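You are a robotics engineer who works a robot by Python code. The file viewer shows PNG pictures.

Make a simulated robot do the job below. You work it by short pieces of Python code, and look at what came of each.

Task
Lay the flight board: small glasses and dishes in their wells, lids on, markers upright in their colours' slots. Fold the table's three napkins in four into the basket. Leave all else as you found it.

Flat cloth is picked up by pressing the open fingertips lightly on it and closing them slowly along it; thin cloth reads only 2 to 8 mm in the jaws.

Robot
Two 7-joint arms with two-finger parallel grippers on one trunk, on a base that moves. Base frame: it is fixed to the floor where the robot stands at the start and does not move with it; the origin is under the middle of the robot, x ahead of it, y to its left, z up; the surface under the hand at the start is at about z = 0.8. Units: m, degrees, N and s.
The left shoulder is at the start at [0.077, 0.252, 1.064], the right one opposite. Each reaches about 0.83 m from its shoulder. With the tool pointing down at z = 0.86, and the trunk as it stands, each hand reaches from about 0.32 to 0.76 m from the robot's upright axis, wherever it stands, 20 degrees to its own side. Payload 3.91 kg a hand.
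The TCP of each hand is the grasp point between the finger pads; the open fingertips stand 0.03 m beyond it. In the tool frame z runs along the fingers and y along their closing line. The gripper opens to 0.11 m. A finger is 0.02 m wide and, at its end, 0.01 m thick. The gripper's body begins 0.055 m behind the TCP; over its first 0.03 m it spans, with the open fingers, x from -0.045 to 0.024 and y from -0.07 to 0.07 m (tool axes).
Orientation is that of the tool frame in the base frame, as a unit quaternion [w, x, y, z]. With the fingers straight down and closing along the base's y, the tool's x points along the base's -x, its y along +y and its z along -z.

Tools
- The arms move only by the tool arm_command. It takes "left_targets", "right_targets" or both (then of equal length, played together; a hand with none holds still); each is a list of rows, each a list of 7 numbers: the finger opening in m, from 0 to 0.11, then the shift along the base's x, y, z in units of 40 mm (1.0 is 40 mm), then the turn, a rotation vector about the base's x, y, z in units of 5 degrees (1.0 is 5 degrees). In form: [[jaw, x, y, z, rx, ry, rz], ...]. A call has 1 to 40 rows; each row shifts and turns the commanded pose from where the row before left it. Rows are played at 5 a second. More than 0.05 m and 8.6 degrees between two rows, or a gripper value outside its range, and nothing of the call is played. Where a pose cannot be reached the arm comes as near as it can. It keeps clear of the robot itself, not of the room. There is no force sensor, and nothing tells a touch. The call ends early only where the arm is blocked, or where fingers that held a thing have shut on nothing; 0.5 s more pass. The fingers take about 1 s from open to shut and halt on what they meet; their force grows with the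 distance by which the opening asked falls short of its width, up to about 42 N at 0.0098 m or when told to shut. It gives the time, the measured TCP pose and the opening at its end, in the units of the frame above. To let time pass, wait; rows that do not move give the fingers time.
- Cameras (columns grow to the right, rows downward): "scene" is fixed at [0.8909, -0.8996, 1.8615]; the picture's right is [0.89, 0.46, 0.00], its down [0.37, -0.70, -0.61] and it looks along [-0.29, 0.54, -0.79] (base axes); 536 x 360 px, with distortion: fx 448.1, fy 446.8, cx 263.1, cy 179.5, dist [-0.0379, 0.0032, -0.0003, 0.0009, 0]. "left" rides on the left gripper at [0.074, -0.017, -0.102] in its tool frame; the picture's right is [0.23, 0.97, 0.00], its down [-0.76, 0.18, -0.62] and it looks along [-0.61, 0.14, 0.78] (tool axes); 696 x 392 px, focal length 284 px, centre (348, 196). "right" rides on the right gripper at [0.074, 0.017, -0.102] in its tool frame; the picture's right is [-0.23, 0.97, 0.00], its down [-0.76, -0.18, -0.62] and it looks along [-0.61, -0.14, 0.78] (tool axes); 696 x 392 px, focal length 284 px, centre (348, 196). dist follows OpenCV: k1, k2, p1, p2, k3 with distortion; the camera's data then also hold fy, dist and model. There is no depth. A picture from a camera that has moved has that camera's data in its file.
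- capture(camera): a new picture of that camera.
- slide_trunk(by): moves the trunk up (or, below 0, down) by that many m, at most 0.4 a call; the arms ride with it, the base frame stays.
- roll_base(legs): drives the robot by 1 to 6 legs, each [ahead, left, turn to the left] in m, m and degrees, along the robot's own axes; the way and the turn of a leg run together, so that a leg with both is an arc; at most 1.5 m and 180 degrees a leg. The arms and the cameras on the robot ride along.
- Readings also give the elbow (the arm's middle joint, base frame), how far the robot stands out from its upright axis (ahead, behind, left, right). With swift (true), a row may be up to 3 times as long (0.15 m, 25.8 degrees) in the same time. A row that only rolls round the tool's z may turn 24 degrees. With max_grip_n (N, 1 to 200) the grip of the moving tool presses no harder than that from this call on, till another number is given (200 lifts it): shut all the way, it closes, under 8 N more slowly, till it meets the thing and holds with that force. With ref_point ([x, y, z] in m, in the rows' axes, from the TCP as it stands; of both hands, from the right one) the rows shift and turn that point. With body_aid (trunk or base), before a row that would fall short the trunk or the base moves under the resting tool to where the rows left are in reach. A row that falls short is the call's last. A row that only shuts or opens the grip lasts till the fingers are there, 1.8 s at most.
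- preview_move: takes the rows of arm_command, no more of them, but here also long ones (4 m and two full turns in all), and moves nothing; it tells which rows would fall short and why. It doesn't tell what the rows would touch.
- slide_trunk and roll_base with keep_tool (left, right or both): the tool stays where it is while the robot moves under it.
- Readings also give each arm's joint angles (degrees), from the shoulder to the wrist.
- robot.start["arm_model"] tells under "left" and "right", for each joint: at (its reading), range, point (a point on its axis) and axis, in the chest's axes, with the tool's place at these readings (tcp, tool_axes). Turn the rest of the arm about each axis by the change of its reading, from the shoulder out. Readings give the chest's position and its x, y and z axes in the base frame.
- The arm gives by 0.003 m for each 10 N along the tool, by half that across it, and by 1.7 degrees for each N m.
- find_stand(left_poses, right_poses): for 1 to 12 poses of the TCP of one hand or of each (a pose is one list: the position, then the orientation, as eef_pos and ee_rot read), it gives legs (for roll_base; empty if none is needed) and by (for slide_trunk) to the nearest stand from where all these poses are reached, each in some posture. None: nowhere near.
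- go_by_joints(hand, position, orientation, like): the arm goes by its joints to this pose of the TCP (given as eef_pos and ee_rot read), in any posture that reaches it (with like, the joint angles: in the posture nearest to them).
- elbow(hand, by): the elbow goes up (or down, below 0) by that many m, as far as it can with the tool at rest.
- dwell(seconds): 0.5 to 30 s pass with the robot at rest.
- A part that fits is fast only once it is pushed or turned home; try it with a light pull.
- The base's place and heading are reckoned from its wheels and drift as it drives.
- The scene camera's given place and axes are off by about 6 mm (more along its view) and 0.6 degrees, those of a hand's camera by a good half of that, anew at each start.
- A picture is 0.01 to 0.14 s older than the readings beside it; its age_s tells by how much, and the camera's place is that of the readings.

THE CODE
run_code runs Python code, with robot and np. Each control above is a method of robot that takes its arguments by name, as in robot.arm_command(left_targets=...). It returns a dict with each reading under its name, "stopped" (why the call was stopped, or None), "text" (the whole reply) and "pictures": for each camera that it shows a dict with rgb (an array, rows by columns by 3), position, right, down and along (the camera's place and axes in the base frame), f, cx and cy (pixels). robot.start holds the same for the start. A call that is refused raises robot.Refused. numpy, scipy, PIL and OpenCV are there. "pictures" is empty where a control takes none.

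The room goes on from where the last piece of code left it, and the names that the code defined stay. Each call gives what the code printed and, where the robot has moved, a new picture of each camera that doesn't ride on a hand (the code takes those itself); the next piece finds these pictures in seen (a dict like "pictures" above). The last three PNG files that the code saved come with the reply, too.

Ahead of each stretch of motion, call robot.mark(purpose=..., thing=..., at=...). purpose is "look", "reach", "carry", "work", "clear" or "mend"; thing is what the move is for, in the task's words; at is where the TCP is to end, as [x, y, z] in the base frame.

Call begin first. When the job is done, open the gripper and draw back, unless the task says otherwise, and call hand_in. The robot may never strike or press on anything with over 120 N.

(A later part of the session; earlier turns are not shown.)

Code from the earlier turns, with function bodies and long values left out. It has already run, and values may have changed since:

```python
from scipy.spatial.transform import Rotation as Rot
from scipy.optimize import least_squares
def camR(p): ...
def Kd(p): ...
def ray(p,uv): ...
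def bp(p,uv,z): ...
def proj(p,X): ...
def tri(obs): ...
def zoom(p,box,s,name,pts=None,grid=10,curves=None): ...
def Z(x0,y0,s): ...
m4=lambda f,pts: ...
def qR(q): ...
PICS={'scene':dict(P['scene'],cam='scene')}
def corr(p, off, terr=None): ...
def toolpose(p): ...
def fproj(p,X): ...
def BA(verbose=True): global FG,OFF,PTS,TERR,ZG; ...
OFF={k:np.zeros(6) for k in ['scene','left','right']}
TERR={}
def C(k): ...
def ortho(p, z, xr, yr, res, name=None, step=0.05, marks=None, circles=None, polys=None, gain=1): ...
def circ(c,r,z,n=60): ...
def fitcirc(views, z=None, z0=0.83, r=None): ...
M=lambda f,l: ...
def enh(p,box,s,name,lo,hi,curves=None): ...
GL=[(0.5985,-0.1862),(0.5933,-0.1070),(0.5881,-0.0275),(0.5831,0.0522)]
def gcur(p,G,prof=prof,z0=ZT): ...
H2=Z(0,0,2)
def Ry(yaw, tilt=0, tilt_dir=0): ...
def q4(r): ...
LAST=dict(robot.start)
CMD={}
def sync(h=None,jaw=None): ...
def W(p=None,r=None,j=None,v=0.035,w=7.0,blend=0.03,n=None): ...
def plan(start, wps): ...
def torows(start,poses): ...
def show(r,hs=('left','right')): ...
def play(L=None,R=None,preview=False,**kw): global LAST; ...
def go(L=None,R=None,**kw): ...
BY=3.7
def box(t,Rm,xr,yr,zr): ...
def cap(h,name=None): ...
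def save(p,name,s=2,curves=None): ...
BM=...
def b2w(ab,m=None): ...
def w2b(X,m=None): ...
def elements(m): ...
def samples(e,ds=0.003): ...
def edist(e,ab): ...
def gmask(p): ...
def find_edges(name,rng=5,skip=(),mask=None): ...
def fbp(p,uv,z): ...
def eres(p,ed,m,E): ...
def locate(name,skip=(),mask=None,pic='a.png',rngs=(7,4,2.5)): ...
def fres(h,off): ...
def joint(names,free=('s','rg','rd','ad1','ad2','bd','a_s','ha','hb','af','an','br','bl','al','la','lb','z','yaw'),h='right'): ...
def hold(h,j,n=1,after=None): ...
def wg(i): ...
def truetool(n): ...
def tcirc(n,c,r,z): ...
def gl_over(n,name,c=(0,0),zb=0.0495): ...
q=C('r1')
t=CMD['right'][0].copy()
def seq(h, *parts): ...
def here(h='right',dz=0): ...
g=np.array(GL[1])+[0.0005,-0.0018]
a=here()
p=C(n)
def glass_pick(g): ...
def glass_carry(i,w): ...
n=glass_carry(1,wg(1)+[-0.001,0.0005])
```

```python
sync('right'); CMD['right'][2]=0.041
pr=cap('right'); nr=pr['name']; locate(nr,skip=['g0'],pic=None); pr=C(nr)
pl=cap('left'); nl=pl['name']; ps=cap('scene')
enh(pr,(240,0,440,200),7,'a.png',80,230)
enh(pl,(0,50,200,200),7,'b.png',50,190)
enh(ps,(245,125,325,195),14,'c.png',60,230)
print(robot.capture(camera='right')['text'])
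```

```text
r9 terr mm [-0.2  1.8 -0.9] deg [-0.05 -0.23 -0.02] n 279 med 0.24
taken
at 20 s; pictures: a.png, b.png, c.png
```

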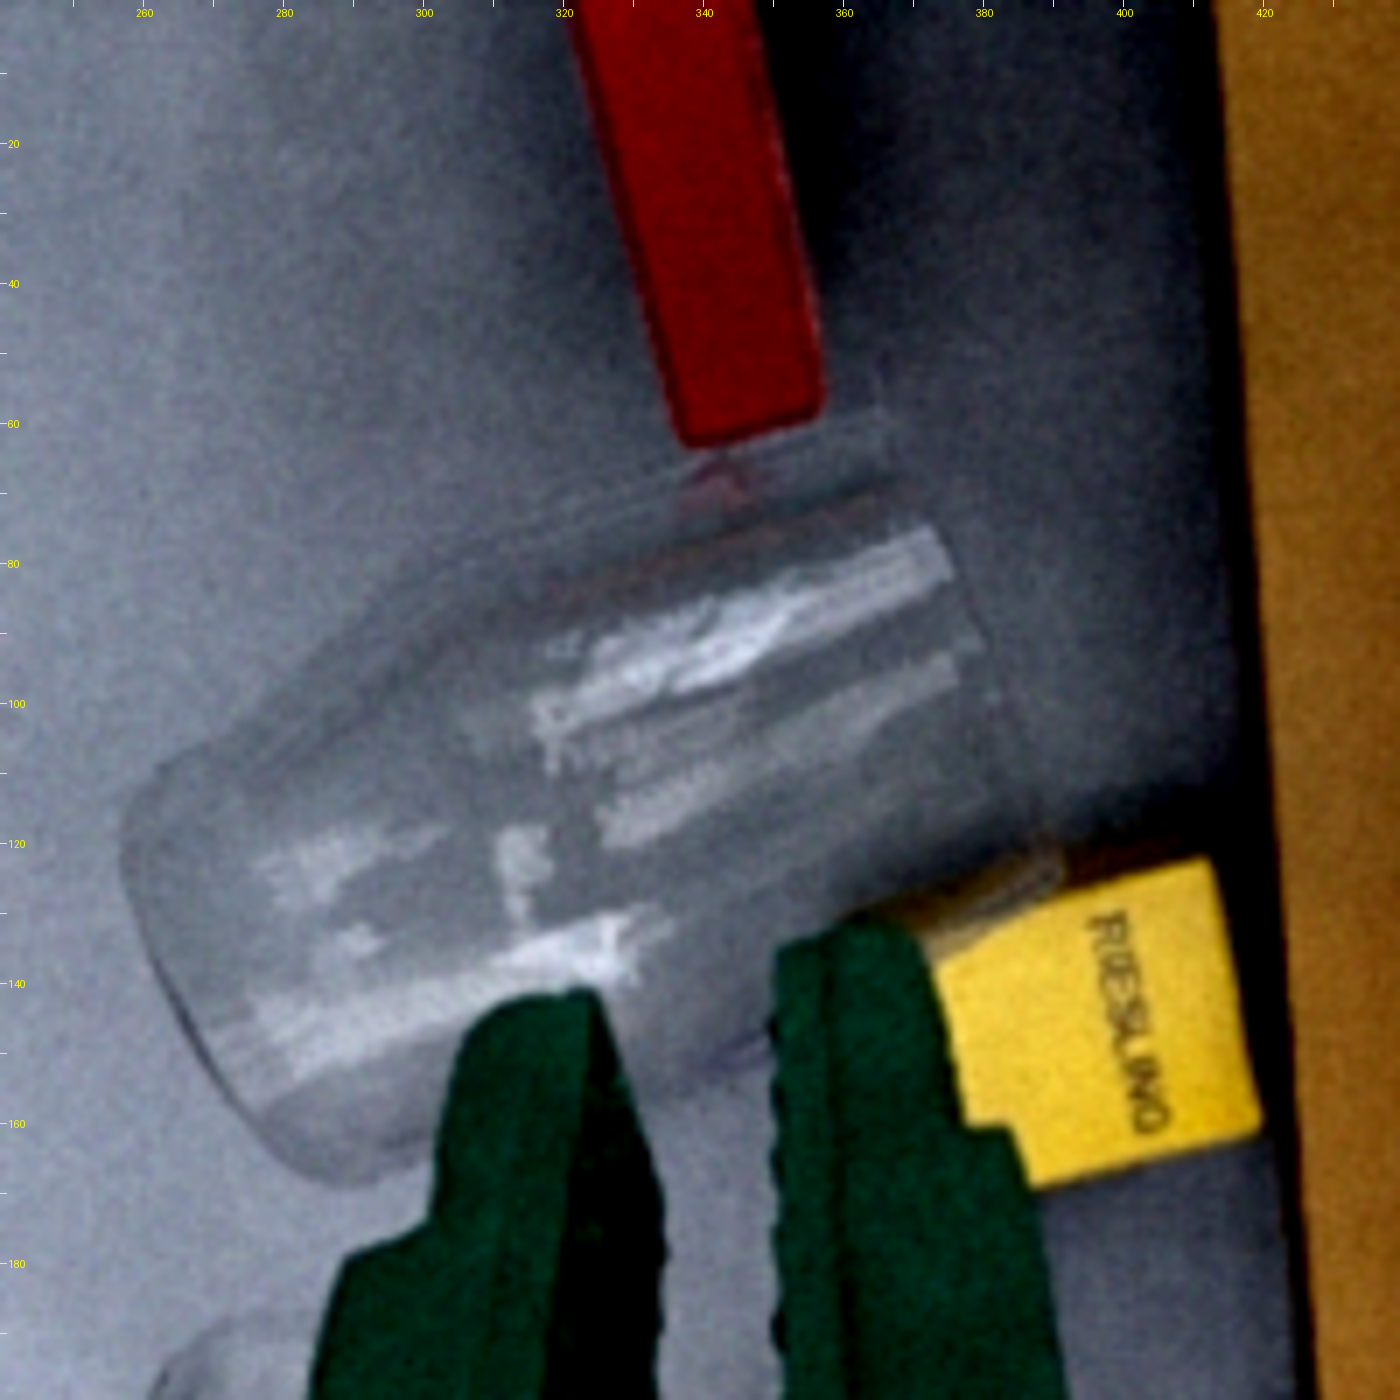

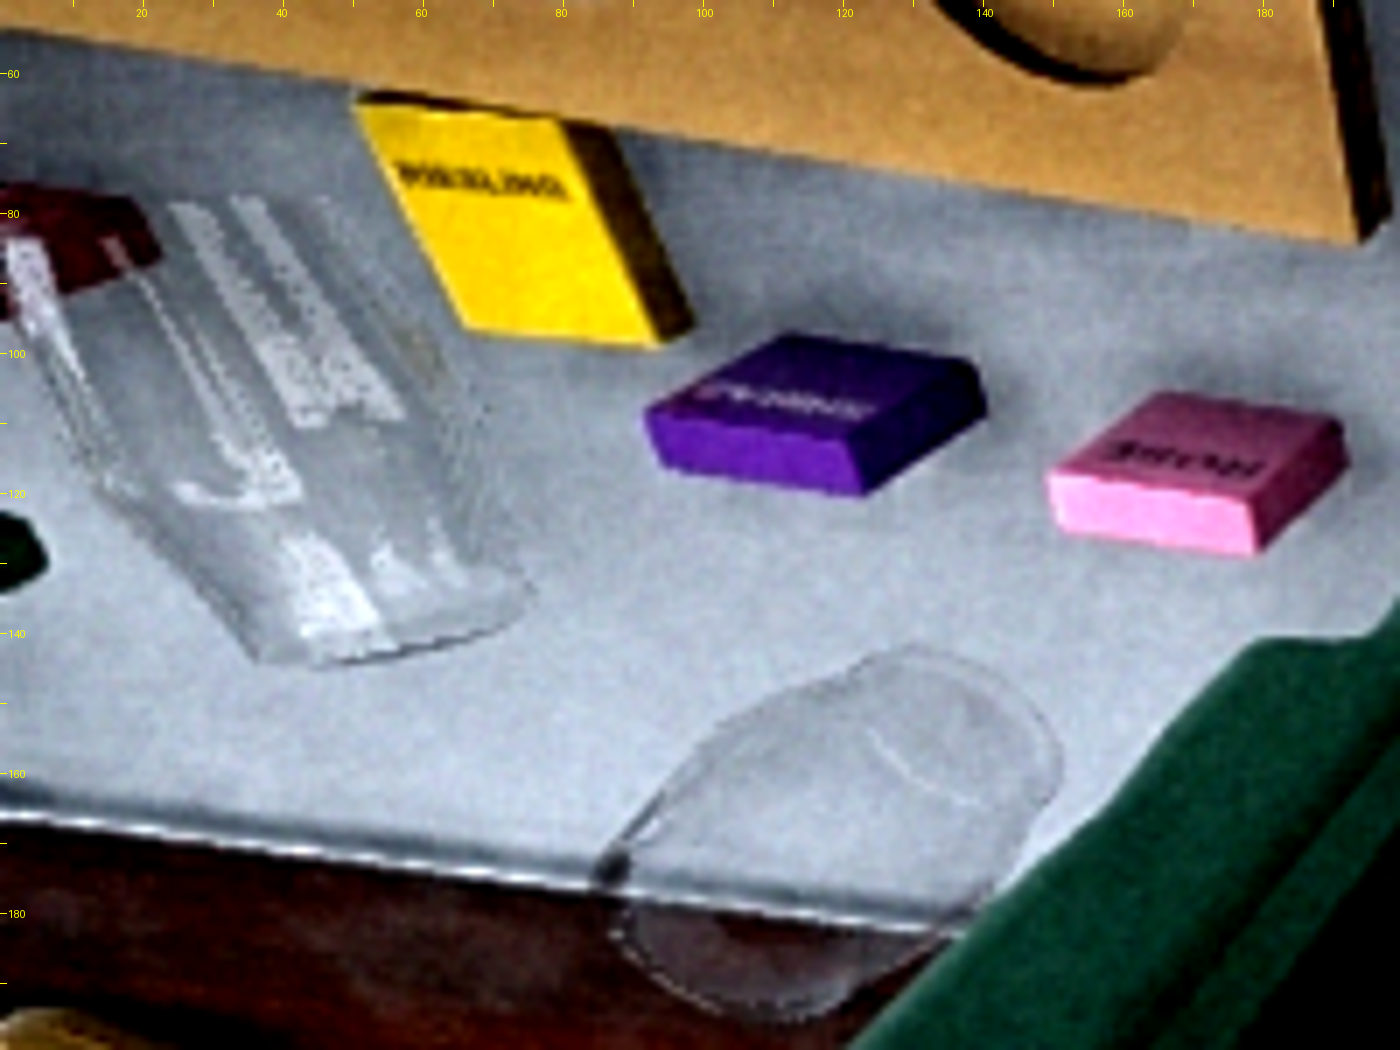

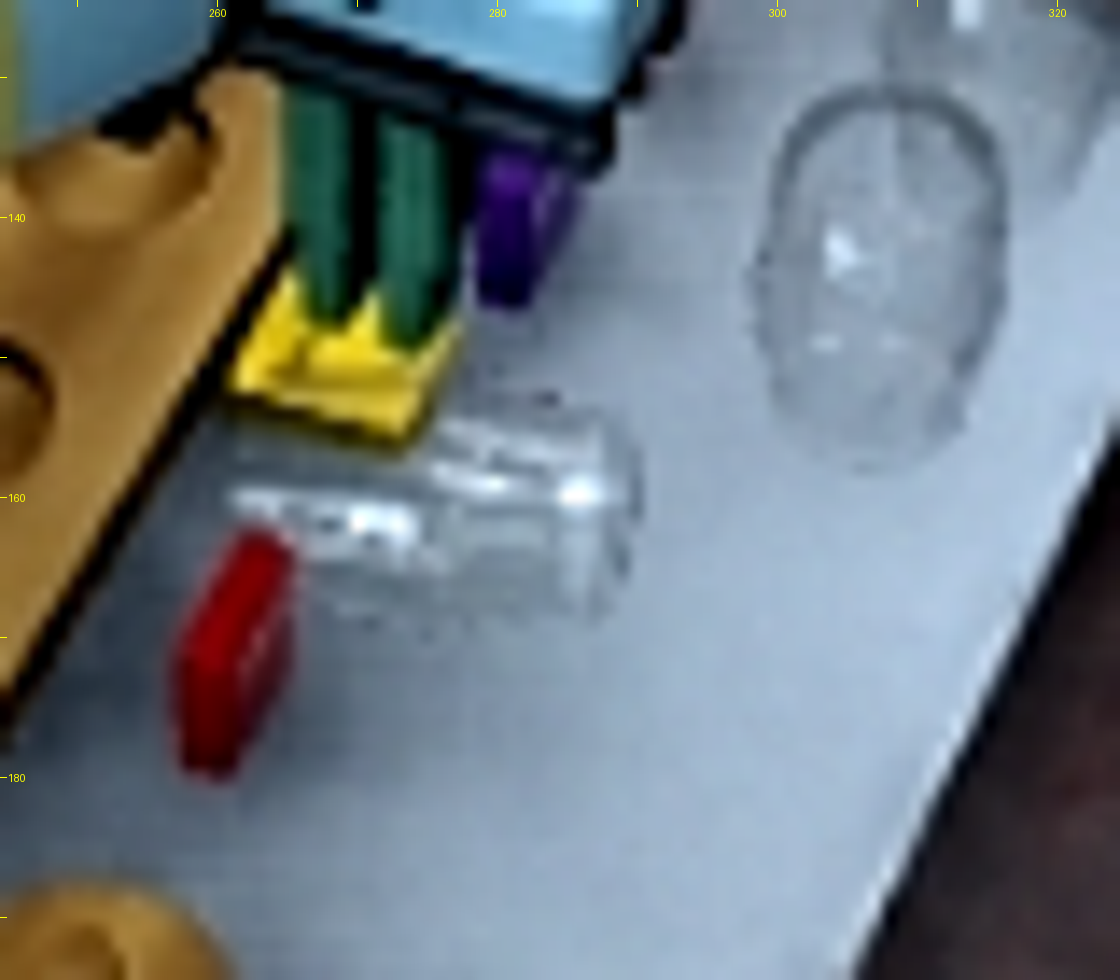

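```python
ZT=0.799
locate(nl,skip=['g0','g1'],pic=None); pl=C(nl)
Aa=Z(240,0,7);Bb=Z(0,50,7);Ss=Z(245,125,14); R8=Z(260,60,6); p8=C('r8')
def gaxis(x): 
    return np.array(x[:3]),np.array([np.cos(x[4])*np.cos(x[3]),np.cos(x[4])*np.sin(x[3]),np.sin(x[4])])
def profr(h,hb,H=0.078): return np.interp(h,[0,0.008,hb-0.004,hb+0.004,H],[0.0212,0.0215,0.0278,0.0278,0.023])
sil=[(pr,M(Aa,[(230,735),(330,640),(430,545),(560,495),(780,430),(690,1090),(780,1035),(1000,915),(410,1175)])),(p8,M(R8,[(300,622),(440,600),(600,520)])),(pl,M(Bb,[(100,490),(170,555),(240,640),(490,410),(380,260)]))]
foot=[(pr,M(Aa,[(120,850),(160,990),(260,1125),(340,1190),(140,790)])),(pl,M(Bb,[(320,665),(430,645),(530,600)])),(ps,M(Ss,[(638,490),(620,590)]))]
rim=[(pr,M(Aa,[(880,410),(935,530),(985,645),(1040,810),(1065,870)])),(pl,M(Bb,[(190,203),(250,198),(325,198)]))]
def gres(x):
    F,d=gaxis(x); r=[]
    for p,uv in sil:
        for v in ray(p,np.array(uv)):
            t0=(F+0.04*d-p['position'])@v; X=p['position']+np.linspace(t0-.05,t0+.05,400)[:,None]*v
            h=(X-F)@d; rr=np.linalg.norm(X-F-h[:,None]*d,axis=1); r.append((rr-profr(h,x[5],x[6])).min())
    for L,hh,rad in((foot,0,0.0212),(rim,x[6],0.023)):
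        a=np.linspace(0,2*np.pi,720); e1=np.cross(d,[0,0,1]); e1/=np.linalg.norm(e1); e2=np.cross(d,e1)
        Xc=F+hh*d+rad*(np.cos(a)[:,None]*e1+np.sin(a)[:,None]*e2)
        for p,uv in L:
            for v in ray(p,np.array(uv)):
                D=Xc-p['position']; r.append(np.linalg.norm(D-(D@v)[:,None]*v,axis=1).min())
    r.append(3*((F+x[5]*d)[2]-0.0278-ZT)); r.append(0.3*(x[6]-0.078))
    return np.array(r)
s=least_squares(gres,[0.57,-0.115,0.829,np.radians(190),-0.1,0.032,0.078],x_scale=[.002]*3+[.03,.03,.002,.002],diff_step=None,loss='soft_l1',f_scale=0.001)
xg=s.x; F,d=gaxis(xg); print(xg,np.degrees(xg[3:5]),'belly',F+xg[5]*d,'mouth',F+xg[6]*d,(s.fun*1000).round(1))
def gl3(F,d,hb=0.032,H=0.078):
    a=np.linspace(0,2*np.pi,50); e1=np.cross(d,[0.01,0.013,1]); e1/=np.linalg.norm(e1); e2=np.cross(d,e1)
    return [F+h*d+profr(h,hb,H)*(np.cos(a)[:,None]*e1+np.sin(a)[:,None]*e2) for h in(0,0.008,hb,0.055,H)]
enh(pr,(240,0,440,200),6,'a.png',80,230,curves=[fproj(pr,c) for c in gl3(F,d,xg[5],xg[6])])
enh(pl,(0,50,200,200),6,'b.png',50,190,curves=[fproj(pl,c) for c in gl3(F,d,xg[5],xg[6])])
print('red top',bp(pr,np.array(M(Aa,[(680,452),(828,415),(568,0),(757,0)])),0.840))
print('yellow R',bp(pr,np.array(M(Aa,[(1212,857),(1264,1133),(1032,1190)])),ZT+0.011),bp(p8,np.array(M(R8,[(603,462),(667,685)])),ZT+0.011))
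print('yellow L',bp(pl,np.array(M(Bb,[(355,104),(560,119),(655,349),(464,327)])),ZT+0.011))
print('purple L',bp(pl,np.array(M(Bb,[(643,410),(845,433),(866,497),(663,467)])),0.840))
print('red scene',bp(ps,np.array(M(Ss,[(250,520),(300,545),(225,680),(172,660)])),0.840))
```

```text
l10 terr mm [0.4 1.2 0.9] deg [-0.04 -0.06  0.17] n 121 med 0.04
[ 0.5644 -0.1072  0.8313  3.3949 -0.1382  0.0344  0.0772] [194.513  -7.92 ] belly [ 0.5314 -0.1157  0.8265] mouth [ 0.4903 -0.1264  0.8206] [-0.  -0.3  1.2  1.2  0.1 -1.1 -1.3  0.2  1.2  0.   0.2  1.3 -0.5 -1.5  0.1  1.4  0.2  0.3  0.8  0.5  0.1  0.6  0.   0.5  0.   0.5  0.3  0.3  0.2
  0.1  0.6  0.4  0.1  0.1  0.1 -0.8 -0.2]
red top [[ 0.5117 -0.1521  0.84  ]
 [ 0.4996 -0.1529  0.84  ]
 [ 0.5138 -0.1826  0.84  ]
 [ 0.5007 -0.1804  0.84  ]]
yellow R [[ 0.4661 -0.0965  0.81  ]
 [ 0.4609 -0.061   0.81  ]
 [ 0.4883 -0.0574  0.81  ]] [[ 0.5068 -0.0907  0.81  ]
 [ 0.5026 -0.0552  0.81  ]]
yellow L [[ 0.4664 -0.0953  0.81  ]
 [ 0.4609 -0.0605  0.81  ]
 [ 0.5027 -0.0568  0.81  ]
 [ 0.5063 -0.091   0.81  ]]
purple L [[ 0.499  -0.0386  0.84  ]
 [ 0.4954 -0.0041  0.84  ]
 [ 0.5078 -0.0034  0.84  ]
 [ 0.51   -0.0384  0.84  ]]
red scene [[ 0.4993 -0.1505  0.84  ]
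 [ 0.5118 -0.1516  0.84  ]
 [ 0.5148 -0.1911  0.84  ]
 [ 0.5026 -0.1915  0.84  ]]
at 20 s; pictures: a.png, b.png
```

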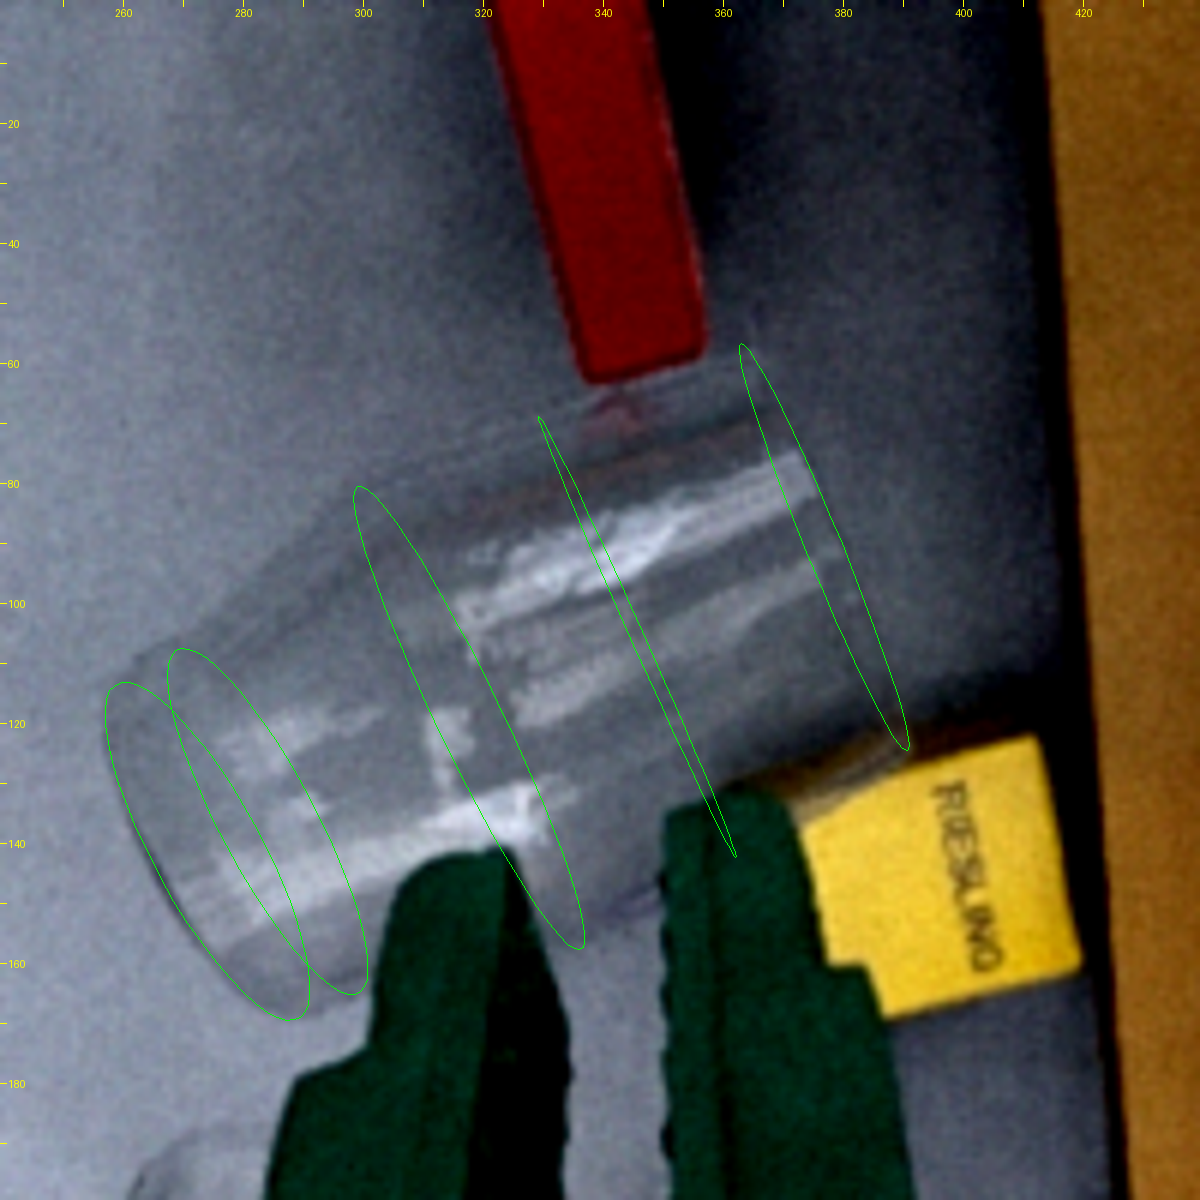

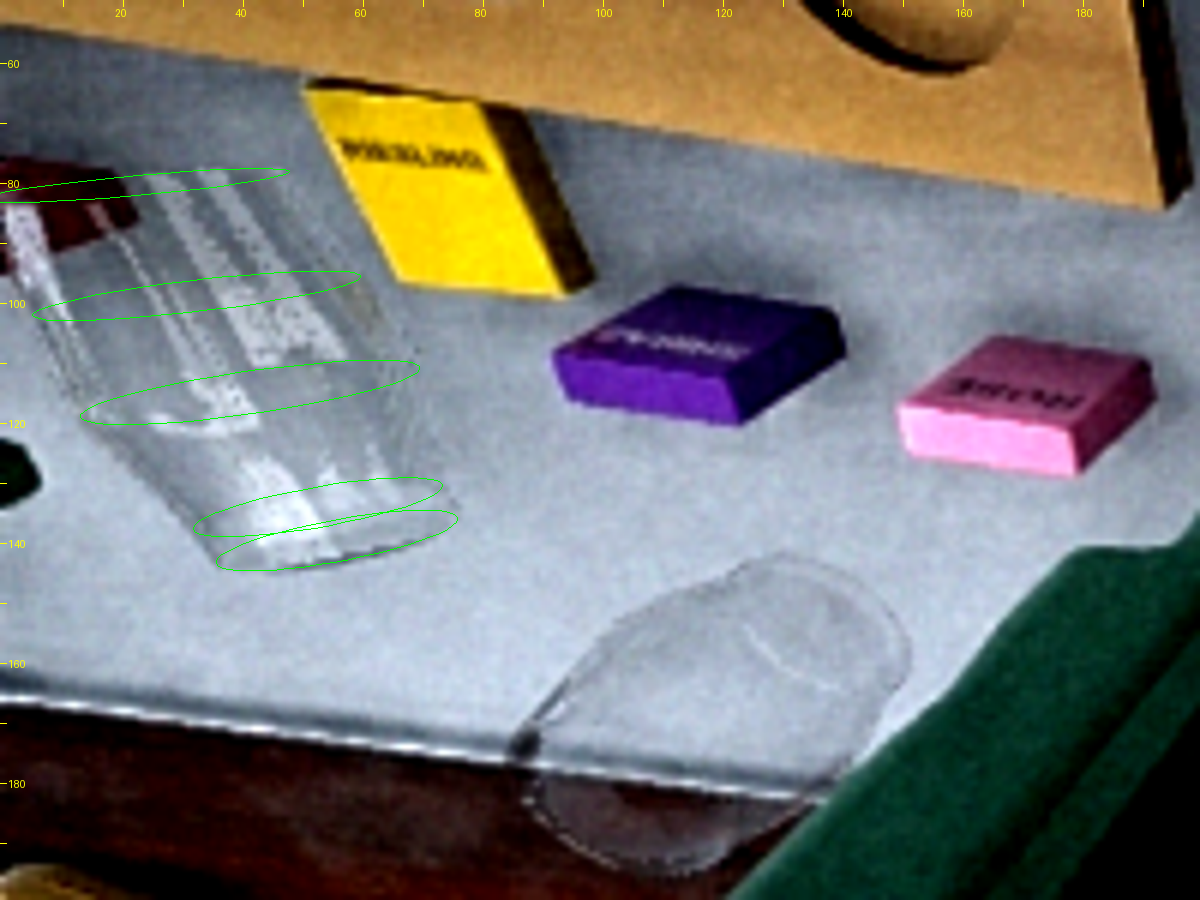

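```python
AM=robot.start['arm_model']
def fk(h,q,chest=None):
    m=AM[h]; cp=np.array((chest or LAST)['chest position']); cA=np.array((chest or LAST)['chest axes']).T
    Rm=np.eye(3); t=np.zeros(3); pts=[]
    for i in range(7):
        p=np.array(m['point'][i]); a=np.array(m['axis'][i]); a=a/np.linalg.norm(a)
        pts.append(Rm@p+t)
        Ri=Rot.from_rotvec(a*np.radians(q[i]-m['at'][i])).as_matrix()
        t=t+Rm@(p-Ri@p); Rm=Rm@Ri
    tcp=Rm@np.array(m['tcp'])+t; Rt=Rm@np.array(m['tool_axes']).T
    return cp+cA@tcp, Rot.from_matrix(cA@Rt), np.array([cp+cA@p for p in pts])
def ik(h,p,r,q0,chest=None):
    lo,hi=np.array(AM[h]['range']).T
    def f(q):
        t,Rr,_=fk(h,q,chest); return np.r_[(t-p)*1000,np.degrees((Rr*r.inv()).as_rotvec())*3,(q-q0)*0.02]
    s=least_squares(f,np.clip(q0,lo+1.1,hi-1.1),bounds=(lo+1,hi-1)); return s.x,np.abs(s.fun[:6]).max()
print(fk('right',LAST['right_joint angles'])[0],LAST['right_eef_pos'])
def handpts(jaw):
    g=lambda xr,yr,zr,s=0.004: np.array(np.meshgrid(*[np.linspace(a,b,max(2,int((b-a)/s)+1)) for a,b in(xr,yr,zr)])).reshape(3,-1).T
    D={}
    D['fing']=np.vstack([g((-.01,.01),(jaw/2,jaw/2+.01),(0.005,.03),.002),g((-.01,.01),(jaw/2,jaw/2+.018),(-.055,0.008),.002)]); D['fing']=np.vstack([D['fing'],D['fing']*[1,-1,1]])
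    D['body']=np.vstack([g((-.024,.024),(-.07,.07),(-.10,-.055),.006),g((-.045,0),(-.03,.03),(-.105,-.055),.006)])
    D['cam']=g((.056,.096),(-.003,.037),(-.125,-.088),.008)
    c=g((-.045,.045),(-.045,.045),(-.23,-.10),.009); D['wrist']=c[np.hypot(c[:,0],c[:,1])<.046]
    return D
def sd_box(X,c,yaw,half):
    L=Rot.from_euler('z',-yaw,degrees=True).apply(X-np.array(c)); q=np.abs(L)-half
    return np.linalg.norm(np.maximum(q,0),axis=1)+np.minimum(q.max(1),0)
def sd_cyl(X,c,r,z0,z1):
    q=np.c_[np.hypot(X[:,0]-c[0],X[:,1]-c[1])-r,np.abs(X[:,2]-(z0+z1)/2)-(z1-z0)/2]
    return np.linalg.norm(np.maximum(q,0),axis=1)+np.minimum(q.max(1),0)
MK={'red':(0.5068,-0.1700),'purple':(0.5031,-0.0225),'pink':(0.4987,0.0473)}
OB={'tray':lambda X:X[:,2]-ZT,'board':lambda X:sd_box(X,(*b2w([-0.035,0.07])[0,:2],0.8075),BY,[.08,.23,.009]),
 'yellow':lambda X:sd_box(X,(0.484,-0.076,0.8045),7,[.0205,.0175,.0055]),
 'spit':lambda X:np.minimum(sd_cyl(X,(0.533,0.2143),0.095,0.93,0.972),sd_cyl(X,(0.533,0.2143),0.08,0.79,0.93)),
 'G1':lambda X:sd_cyl(X,wg(0),0.028,0.8,0.885),'G3':lambda X:sd_cyl(X,GL[2],0.028,0.8,0.877),'G4':lambda X:sd_cyl(X,GL[3],0.028,0.8,0.877)}
for k in MK: OB[k]=lambda X,k=k:sd_box(X,(*MK[k],0.8195),4,[.006,.018,.0205])
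def clear(p,r,jaw,lim=0.02):
    out={}
    for k,L in handpts(jaw).items():
        X=r.apply(L)+p
        for o,f in OB.items():
            dd=f(X).min()
            if dd<lim: out[k+'/'+o]=round(dd*1000,1)
    return out
Bc=np.array([0.5314,-0.1157,0.8268]); az=14.5; el=7
for al in (35,40,45):
    Rg=Ry(az,al,az); loc=np.array([0.002,0,0.014]); pg=Bc-Rg.apply(loc)
    print('tilt',al,pg,clear(pg,Rg,0.068))
    q,e=ik('right',pg,Rg,np.array(LAST['right_joint angles'])+[0,0,0,0,0,0,80]); print('  q',q.round(0),e)
    for wi,fa in[(2,135),(2,110),(3,120),(3,100)]:
        Rf=Ry(fa-180,90+el-al,fa); pf=np.r_[wg(wi),0.8065+0.034]-Rf.apply(loc)
        qq=q
        for s_ in np.linspace(0,1,6)[1:]:
            rr=Ry(az+(fa-180-az)*s_,-al+(90+el)*s_,180+az+(fa-180-az)*s_); qq,e=ik('right',pg+(pf-pg)*s_,rr,qq)
        print('   well',wi,'az',fa,clear(pf,Rf,0.07),qq.round(0),round(e,1),fk('right',qq)[2][[3,5]].round(2).tolist())
```

```text
[ 0.5143 -0.1207  0.9149] [0.5143, -0.1208, 0.915]
tilt 35 [ 0.5252 -0.1173  0.8394] {'fing/tray': np.float64(10.1), 'fing/yellow': np.float64(14.8), 'fing/red': np.float64(8.2)}
  q [114.  40. -93. 122.  46. -74.  73.] 0.01254798920447692
   well 2 az 135 {'fing/board': np.float64(5.9), 'body/board': np.float64(14.9), 'body/G1': np.float64(17.0), 'body/red': np.float64(15.9), 'body/purple': np.float64(18.2), 'wrist/red': np.float64(15.6)} [ 94.  34. -72.  92. 128. -83.  96.] 0.0 [[0.34, -0.41, 0.93], [0.54, -0.18, 0.93]]
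   well 2 az 110 {'fing/board': np.float64(5.9), 'body/board': np.float64(14.9), 'body/G1': np.float64(12.4), 'wrist/G1': np.float64(-3.9)} [ 87.  46. -68. 110. 120. -59. 114.] 0.0 [[0.29, -0.47, 0.93], [0.47, -0.22, 0.93]]
   well 3 az 120 {'fing/board': np.float64(5.9), 'body/board': np.float64(14.9), 'body/purple': np.float64(10.5)} [ 88.  28. -68. 100. 115. -66. 115.] 0.0 [[0.34, -0.39, 0.9], [0.5, -0.12, 0.93]]
   well 3 az 100 {'fing/board': np.float64(5.9), 'body/board': np.float64(14.9), 'body/purple': np.float64(13.2)} [ 83.  35. -67. 114.  97. -48. 138.] 0.0 [[0.31, -0.42, 0.89], [0.44, -0.15, 0.93]]
tilt 40 [ 0.5242 -0.1176  0.8388] {'fing/tray': np.float64(10.4), 'fing/yellow': np.float64(15.1), 'fing/red': np.float64(5.7)}
  q [111.  41. -93. 124.  39. -74.  76.] 0.01439982241915043
   well 2 az 135 {'fing/board': np.float64(5.2), 'body/G1': np.float64(18.1)} [ 94.  34. -70.  95. 123. -84. 100.] 0.0 [[0.34, -0.41, 0.93], [0.53, -0.17, 0.95]]
   well 2 az 110 {'fing/board': np.float64(5.2), 'body/G1': np.float64(13.9), 'wrist/G1': np.float64(3.7)} [ 87.  44. -65. 111. 113. -62. 120.] 0.0 [[0.29, -0.47, 0.92], [0.47, -0.21, 0.95]]
   well 3 az 120 {'fing/board': np.float64(5.2), 'body/purple': np.float64(16.9)} [ 88.  27. -65. 101. 109. -69. 121.] 0.0 [[0.34, -0.38, 0.9], [0.49, -0.12, 0.95]]
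   well 3 az 100 {'fing/board': np.float64(5.2), 'body/purple': np.float64(18.5)} [ 82.  33. -63. 115.  91. -56. 144.] 0.0 [[0.31, -0.41, 0.89], [0.44, -0.14, 0.95]]
tilt 45 [ 0.5232 -0.1178  0.8381] {'fing/tray': np.float64(10.8), 'fing/yellow': np.float64(15.2), 'fing/red': np.float64(3.2), 'body/G1': np.float64(10.4), 'cam/board': np.float64(16.0)}
  q [109.  42. -93. 126.  31. -73.  78.] 0.016258644522126064
   well 2 az 135 {'fing/board': np.float64(4.7)} [ 94.  33. -68.  97. 118. -85. 104.] 0.0 [[0.34, -0.41, 0.93], [0.53, -0.17, 0.96]]
   well 2 az 110 {'fing/board': np.float64(4.7), 'body/G1': np.float64(16.4), 'wrist/G1': np.float64(14.7)} [ 86.  43. -62. 113. 107. -67. 126.] 0.0 [[0.3, -0.46, 0.92], [0.47, -0.21, 0.96]]
   well 3 az 120 {'fing/board': np.float64(4.7)} [ 87.  25. -63. 103. 103. -74. 125.] 0.0 [[0.34, -0.37, 0.9], [0.49, -0.11, 0.96]]
   well 3 az 100 {'fing/board': np.float64(4.7)} [ 81.  30. -59. 116.  85. -64. 149.] 0.0 [[0.31, -0.4, 0.88], [0.44, -0.13, 0.96]]
at 20 s; pictures: none, as the robot has not moved
```

```python
def chk(poses,lim=0.012):
    worst={}
    for p,r,j in poses:
        for k,v in clear(p,r,j,lim).items(): worst[k]=min(worst.get(k,99),float(v))
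    print('clearances mm',worst)
al=40; Rg=Ry(az,al,az); loc=np.array([0.002,0,0.012]); pg=Bc-Rg.apply(loc)
pre=pg+[-0.012,-0.003,0.052]
ps_=seq('right',[W(pre+[0.005,0,0.022],Ry(45,22,az),0.074,w=7),W(pre,Rg,0.074,w=6)])
chk(ps_); chk(plan((pre,Rg,0.074),[W(pg,v=0.01)]))
robot.mark(purpose='mend',thing='tipped small glass',at=list(pg))
play(R=ps_,max_grip_n=30)
p=cap('right'); n=p['name']; locate(n,skip=['g0'],pic=None); p=C(n)
save(p,'a.png',curves=[fproj(p,c) for c in gl3(F,d,xg[5],xg[6])]); 
pl=cap('left'); enh(pl,(0,0,200,200),6,'b.png',30,200)
```

```text
clearances mm {}
clearances mm {'fing/red': 6.1, 'fing/tray': 8.9}
right pos [ 0.5127 -0.1199  0.8896] err mm [-0.7  0.3  0.3] rot err [ 0.  -0.1  0.2] grip 0.0744 q [115.6, 42.5, -88.6, 128.1, 45.9, -78.2, 74.7] elbow [0.341, -0.4548, 1.0351]
t 22.9 stopped None trunk [-0.327, 0.188]
Traceback (most recent call last):
  File "code27", line 13, in <module>
    p=cap('right'); n=p['name']; locate(n,skip=['g0'],pic=None); p=C(n)
                                 ~~~~~~^^^^^^^^^^^^^^^^^^^^^^^^
  File "code15", line 77, in locate
    s=least_squares(f,TERR[name],x_scale=0.003,loss='cauchy',f_scale=0.8); TERR[name]=s.x
  File "code15", line 76, in <lambda>
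    f=lambda x:np.r_[eres(corr(p0,OFF[p0['cam']],x),ed,BM,E)/1.0,x/[.003,.003,.003,.004,.004,.005]]
                     ~~~~^^^^^^^^^^^^^^^^^^^^^^^^^^^^^^^^^^^
  File "code15", line 70, in eres
    return np.concatenate([edist(E[k],w2b(fbp(p,a[:,:2],m['z']),m))*a[:,2] for k,a in ed.items()])
           ~~~~~~~~~~~~~~^^^^^^^^^^^^^^^^^^^^^^^^^^^^^^^^^^^^^^^^^^^^^^^^^^^^^^^^^^^^^^^^^^^^^^^^^
ValueError: need at least one array to concatenate
at 23 s; pictures: scene
```

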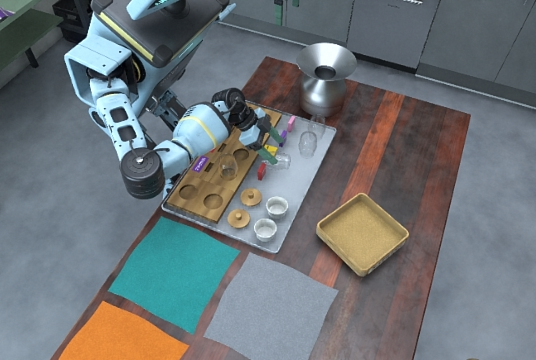

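```python
TERR[n]=np.zeros(6); p=C(n); n_pre=n
def mbox(c,yaw,half): return box(np.array(c),Rot.from_euler('z',yaw,degrees=True).as_matrix(),*[(-a,a) for a in half])
cv=[fproj(p,c) for c in gl3(F,d,xg[5],xg[6])]+[fproj(p,e) for k in MK for e in mbox((*MK[k],0.8195),4,(.0055,.0175,.0205))]
enh(p,(150,0,600,200),3,'a.png',40,220,curves=cv); enh(p,(250,0,450,130),7,'c.png',60,220)
pl=cap('left'); enh(pl,(0,0,200,200),5,'b.png',30,200)
```

```text
at 23 s; pictures: a.png, c.png, b.png
```

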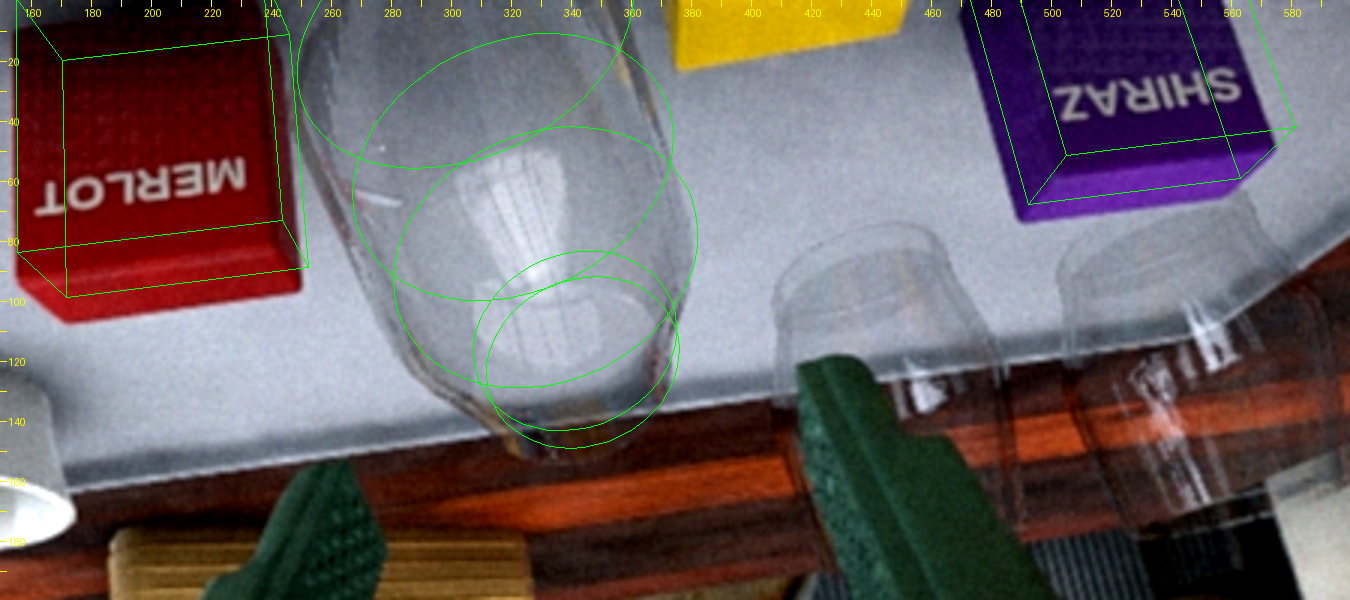

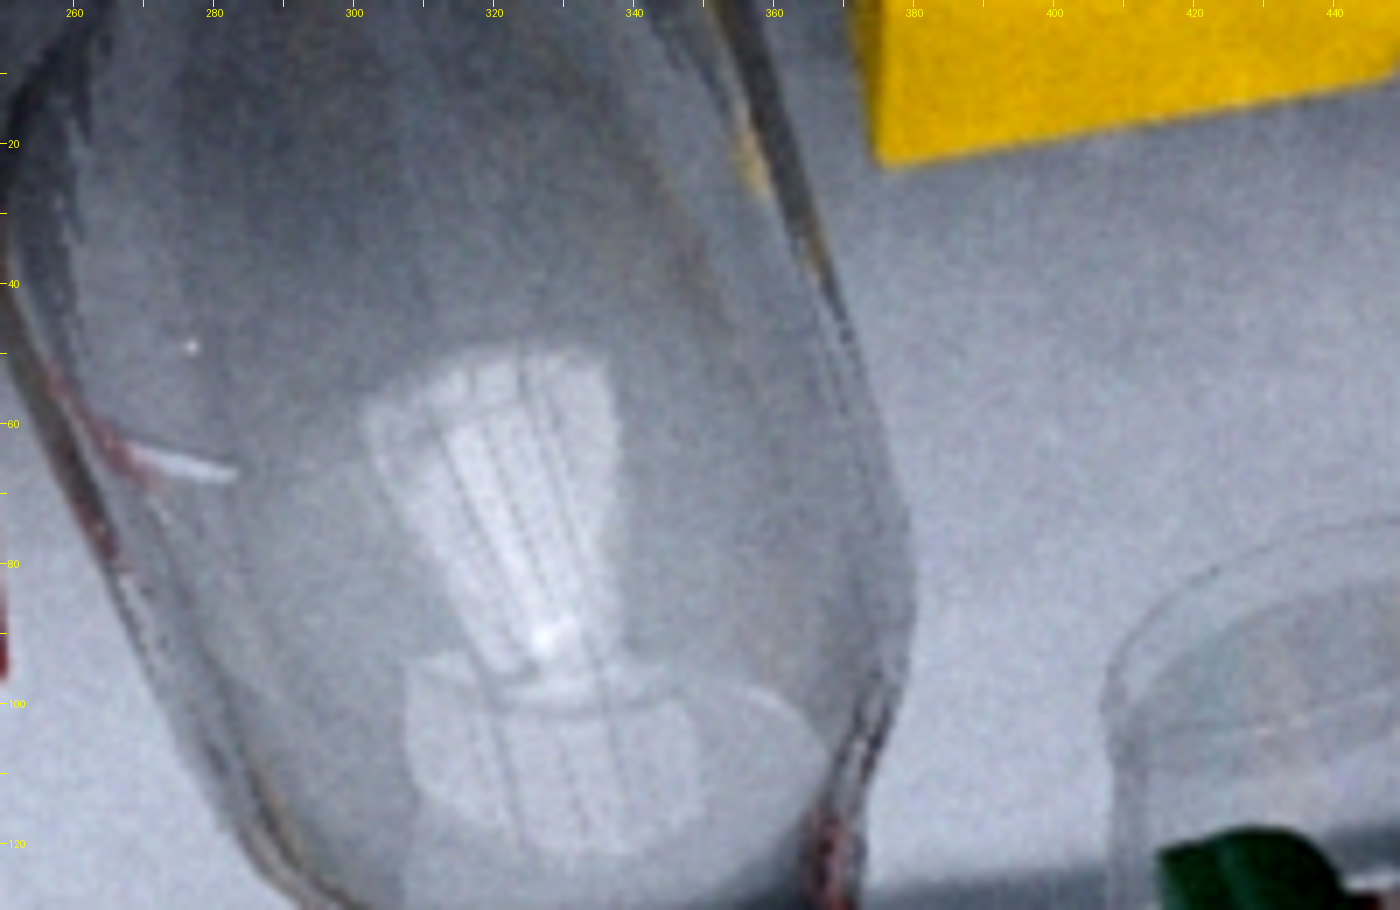

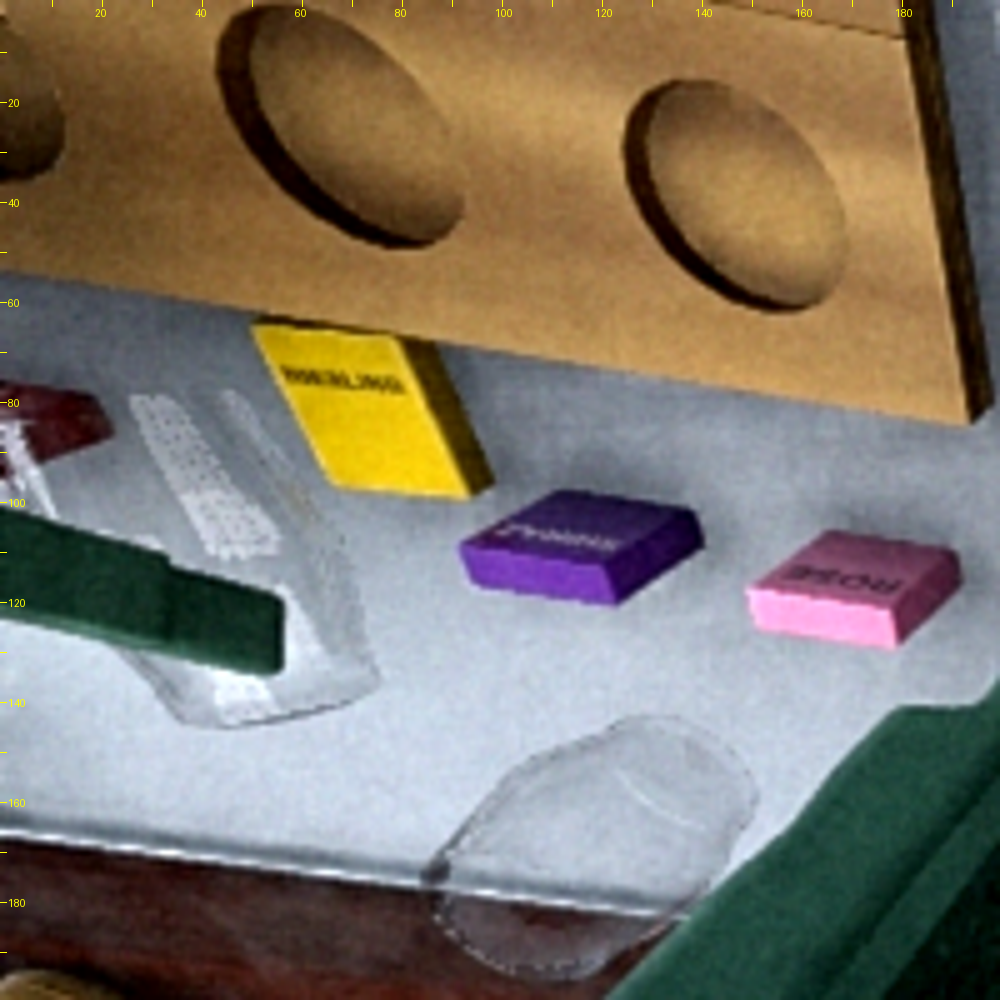

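```python
def fit_terr(name,pairs,prior=(.003,.003,.003,.004,.004,.005),x0=None):
    p0=PICS[name]; X=np.array([a for a,b in pairs]); uv=np.array([b for a,b in pairs]); x0=np.zeros(6) if x0 is None else x0
    f=lambda x:np.r_[((fproj(corr(p0,OFF[p0['cam']],x),X)-uv)/1.2).ravel(),(x-x0)/np.array(prior)]
    s=least_squares(f,x0,x_scale=0.003); TERR[name]=s.x
    print(name,(s.x[:3]*1000).round(1),np.degrees(s.x[3:]).round(2),(s.fun[:-6]*1.2).round(1))
def mc(k,sa,sb,z=0.840,yaw=4): return np.r_[MK[k],z]+Rot.from_euler('z',yaw,degrees=True).apply([sa*.0055,sb*.0175,0])
T3=Z(150,0,3)
fit_terr(n_pre,[(mc('red',-1,-1),T3(14,283)),(mc('red',1,-1),T3(66,324)),(mc('red',1,1),T3(302,292)),(mc('purple',1,-1),T3(1019,222)),(mc('purple',1,1),T3(1233,194)),(mc('purple',-1,1),T3(1277,147)),([0.5065,-0.0909,0.810],T3(676,71))])
p=C(n_pre); T7=Z(250,0,7)
sil2=sil+[(p,M(T7,[(710,0),(845,330),(915,560),(905,680),(868,820),(60,470),(150,690),(235,860)])+M(T3,[(410,380),(460,420)]))]
foot2=foot+[(p,M(T3,[(545,460),(610,450)]))]
sil_,foot_=sil,foot; sil,foot=sil2,foot2
s=least_squares(gres,xg,x_scale=[.002]*3+[.03,.03,.002,.002],loss='soft_l1',f_scale=0.001)
xg=s.x; F,d=gaxis(xg); print(xg,np.degrees(xg[3:5]),'belly',F+xg[5]*d,(s.fun*1000).round(1))
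cv=[fproj(p,c) for c in gl3(F,d,xg[5],xg[6])]+[fproj(p,e) for k in MK for e in mbox((*MK[k],0.8195),4,(.0055,.0175,.0205))]
enh(p,(150,0,600,200),3,'a.png',40,220,curves=cv); print(truetool(n_pre)[0],CMD['right'][0])
```

```text
r12 [-1.9  1.3 -2.4] [ 0.2   0.03 -0.27] [ 0.2 -0.6 -0.6 -0.2  0.3  0.1 -0.4  0.4 -1.7  0.6  1.6 -0.   0.5 -0.3]
[ 0.5643 -0.1073  0.8312  3.4006 -0.1308  0.035   0.0772] [194.8409  -7.4955] belly [ 0.5308 -0.1162  0.8267] [-0.2 -0.4  0.9  0.8 -0.3 -0.9 -1.1  0.4  1.3  0.2  0.4  1.4 -0.9 -1.7 -0.1  1.8  0.9 -1.2  0.3  0.8  0.1  0.  -0.4  0.7  1.6  1.5  1.9  0.2  0.6
  0.5  0.1  0.5  0.1  0.4  0.1  0.8  0.1  0.3  0.7  0.3  0.1  0.   0.5  0.4  0.2  0.1  0.1 -0.4 -0.2]
[ 0.5111 -0.1185  0.8875] [ 0.5134 -0.1202  0.8893]
at 23 s; pictures: a.png
```

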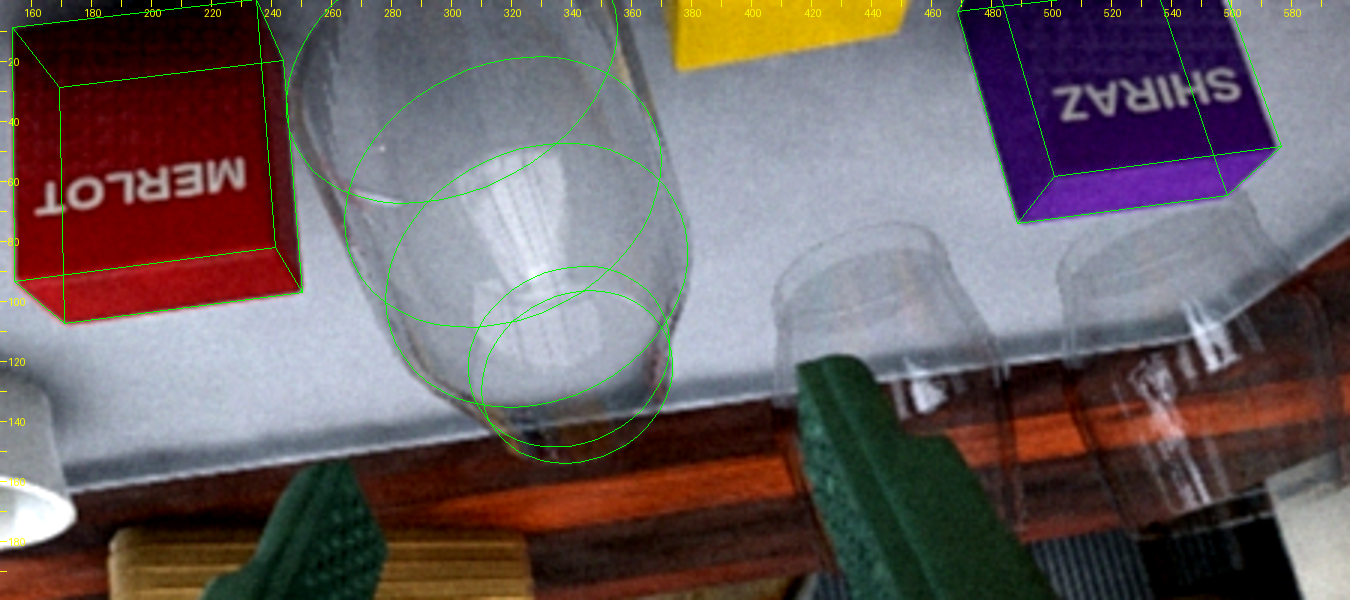

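```python
Bc=F+0.0335*d; az=14.8; el=7.3
Rg=Ry(az,al,az); loc=np.array([0.001,0,0.010]); pg=Bc-Rg.apply(loc)
dcmd=CMD['right'][0]-truetool(n_pre)[0]
chk([(pg,Rg,0.07)])
play(R=seq('right',[W(pg+dcmd+[0,0,0.02],Rg,0.072,v=0.013,blend=0.01),W(pg+dcmd,j=0.068,v=0.008)],0.0,0.0,0.0),max_grip_n=30)
p=cap('right'); save(p,'a.png')
```

```text
clearances mm {'fing/tray': 6.8, 'fing/red': 5.8}
right pos [ 0.5288 -0.1188  0.8369] err mm [-0.3  0.2 -0.1] rot err [-0.1  0.  -0. ] grip 0.0568 q [110.9, 41.3, -92.5, 123.1, 39.0, -73.0, 74.8] elbow [0.3409, -0.4492, 1.009]
t 26.1 stopped None trunk [-0.327, 0.188]
at 26 s; pictures: scene, a.png
```

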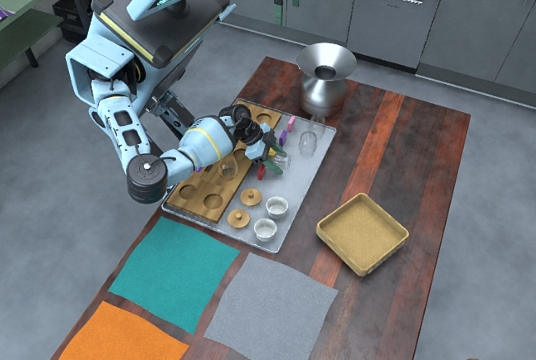

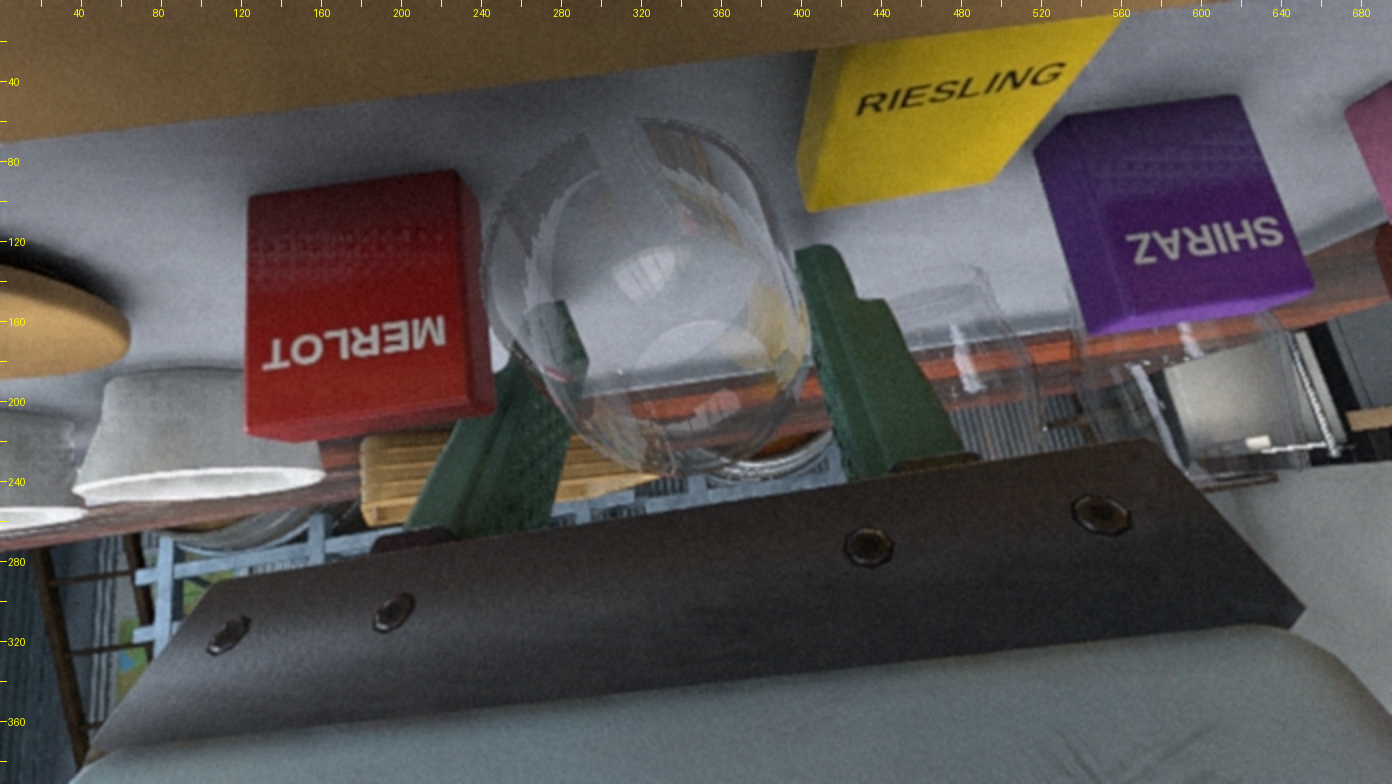

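```python
n_g=p['name']
a=here()
go(R=[W(a+[0,0.0015,0.008],v=0.004,blend=0.004),W(a+[0,0.003,0.035],v=0.01,blend=0.01),W(a+[-0.01,0.008,0.085],v=0.018)])
p=cap('right'); n_l=p['name']; save(p,'a.png')
pl=cap('left'); enh(pl,(0,0,200,200),5,'b.png',30,200)
```

```text
right pos [ 0.5184 -0.1104  0.9218] err mm [-0.7  0.6 -0.2] rot err [-0.1  0.  -0. ] grip 0.0568 q [119.4, 40.5, -86.2, 126.6, 51.4, -80.4, 73.6] elbow [0.3491, -0.4451, 1.053]
t 28.2 stopped None trunk [-0.327, 0.188]
at 28 s; pictures: scene, a.png, b.png
```

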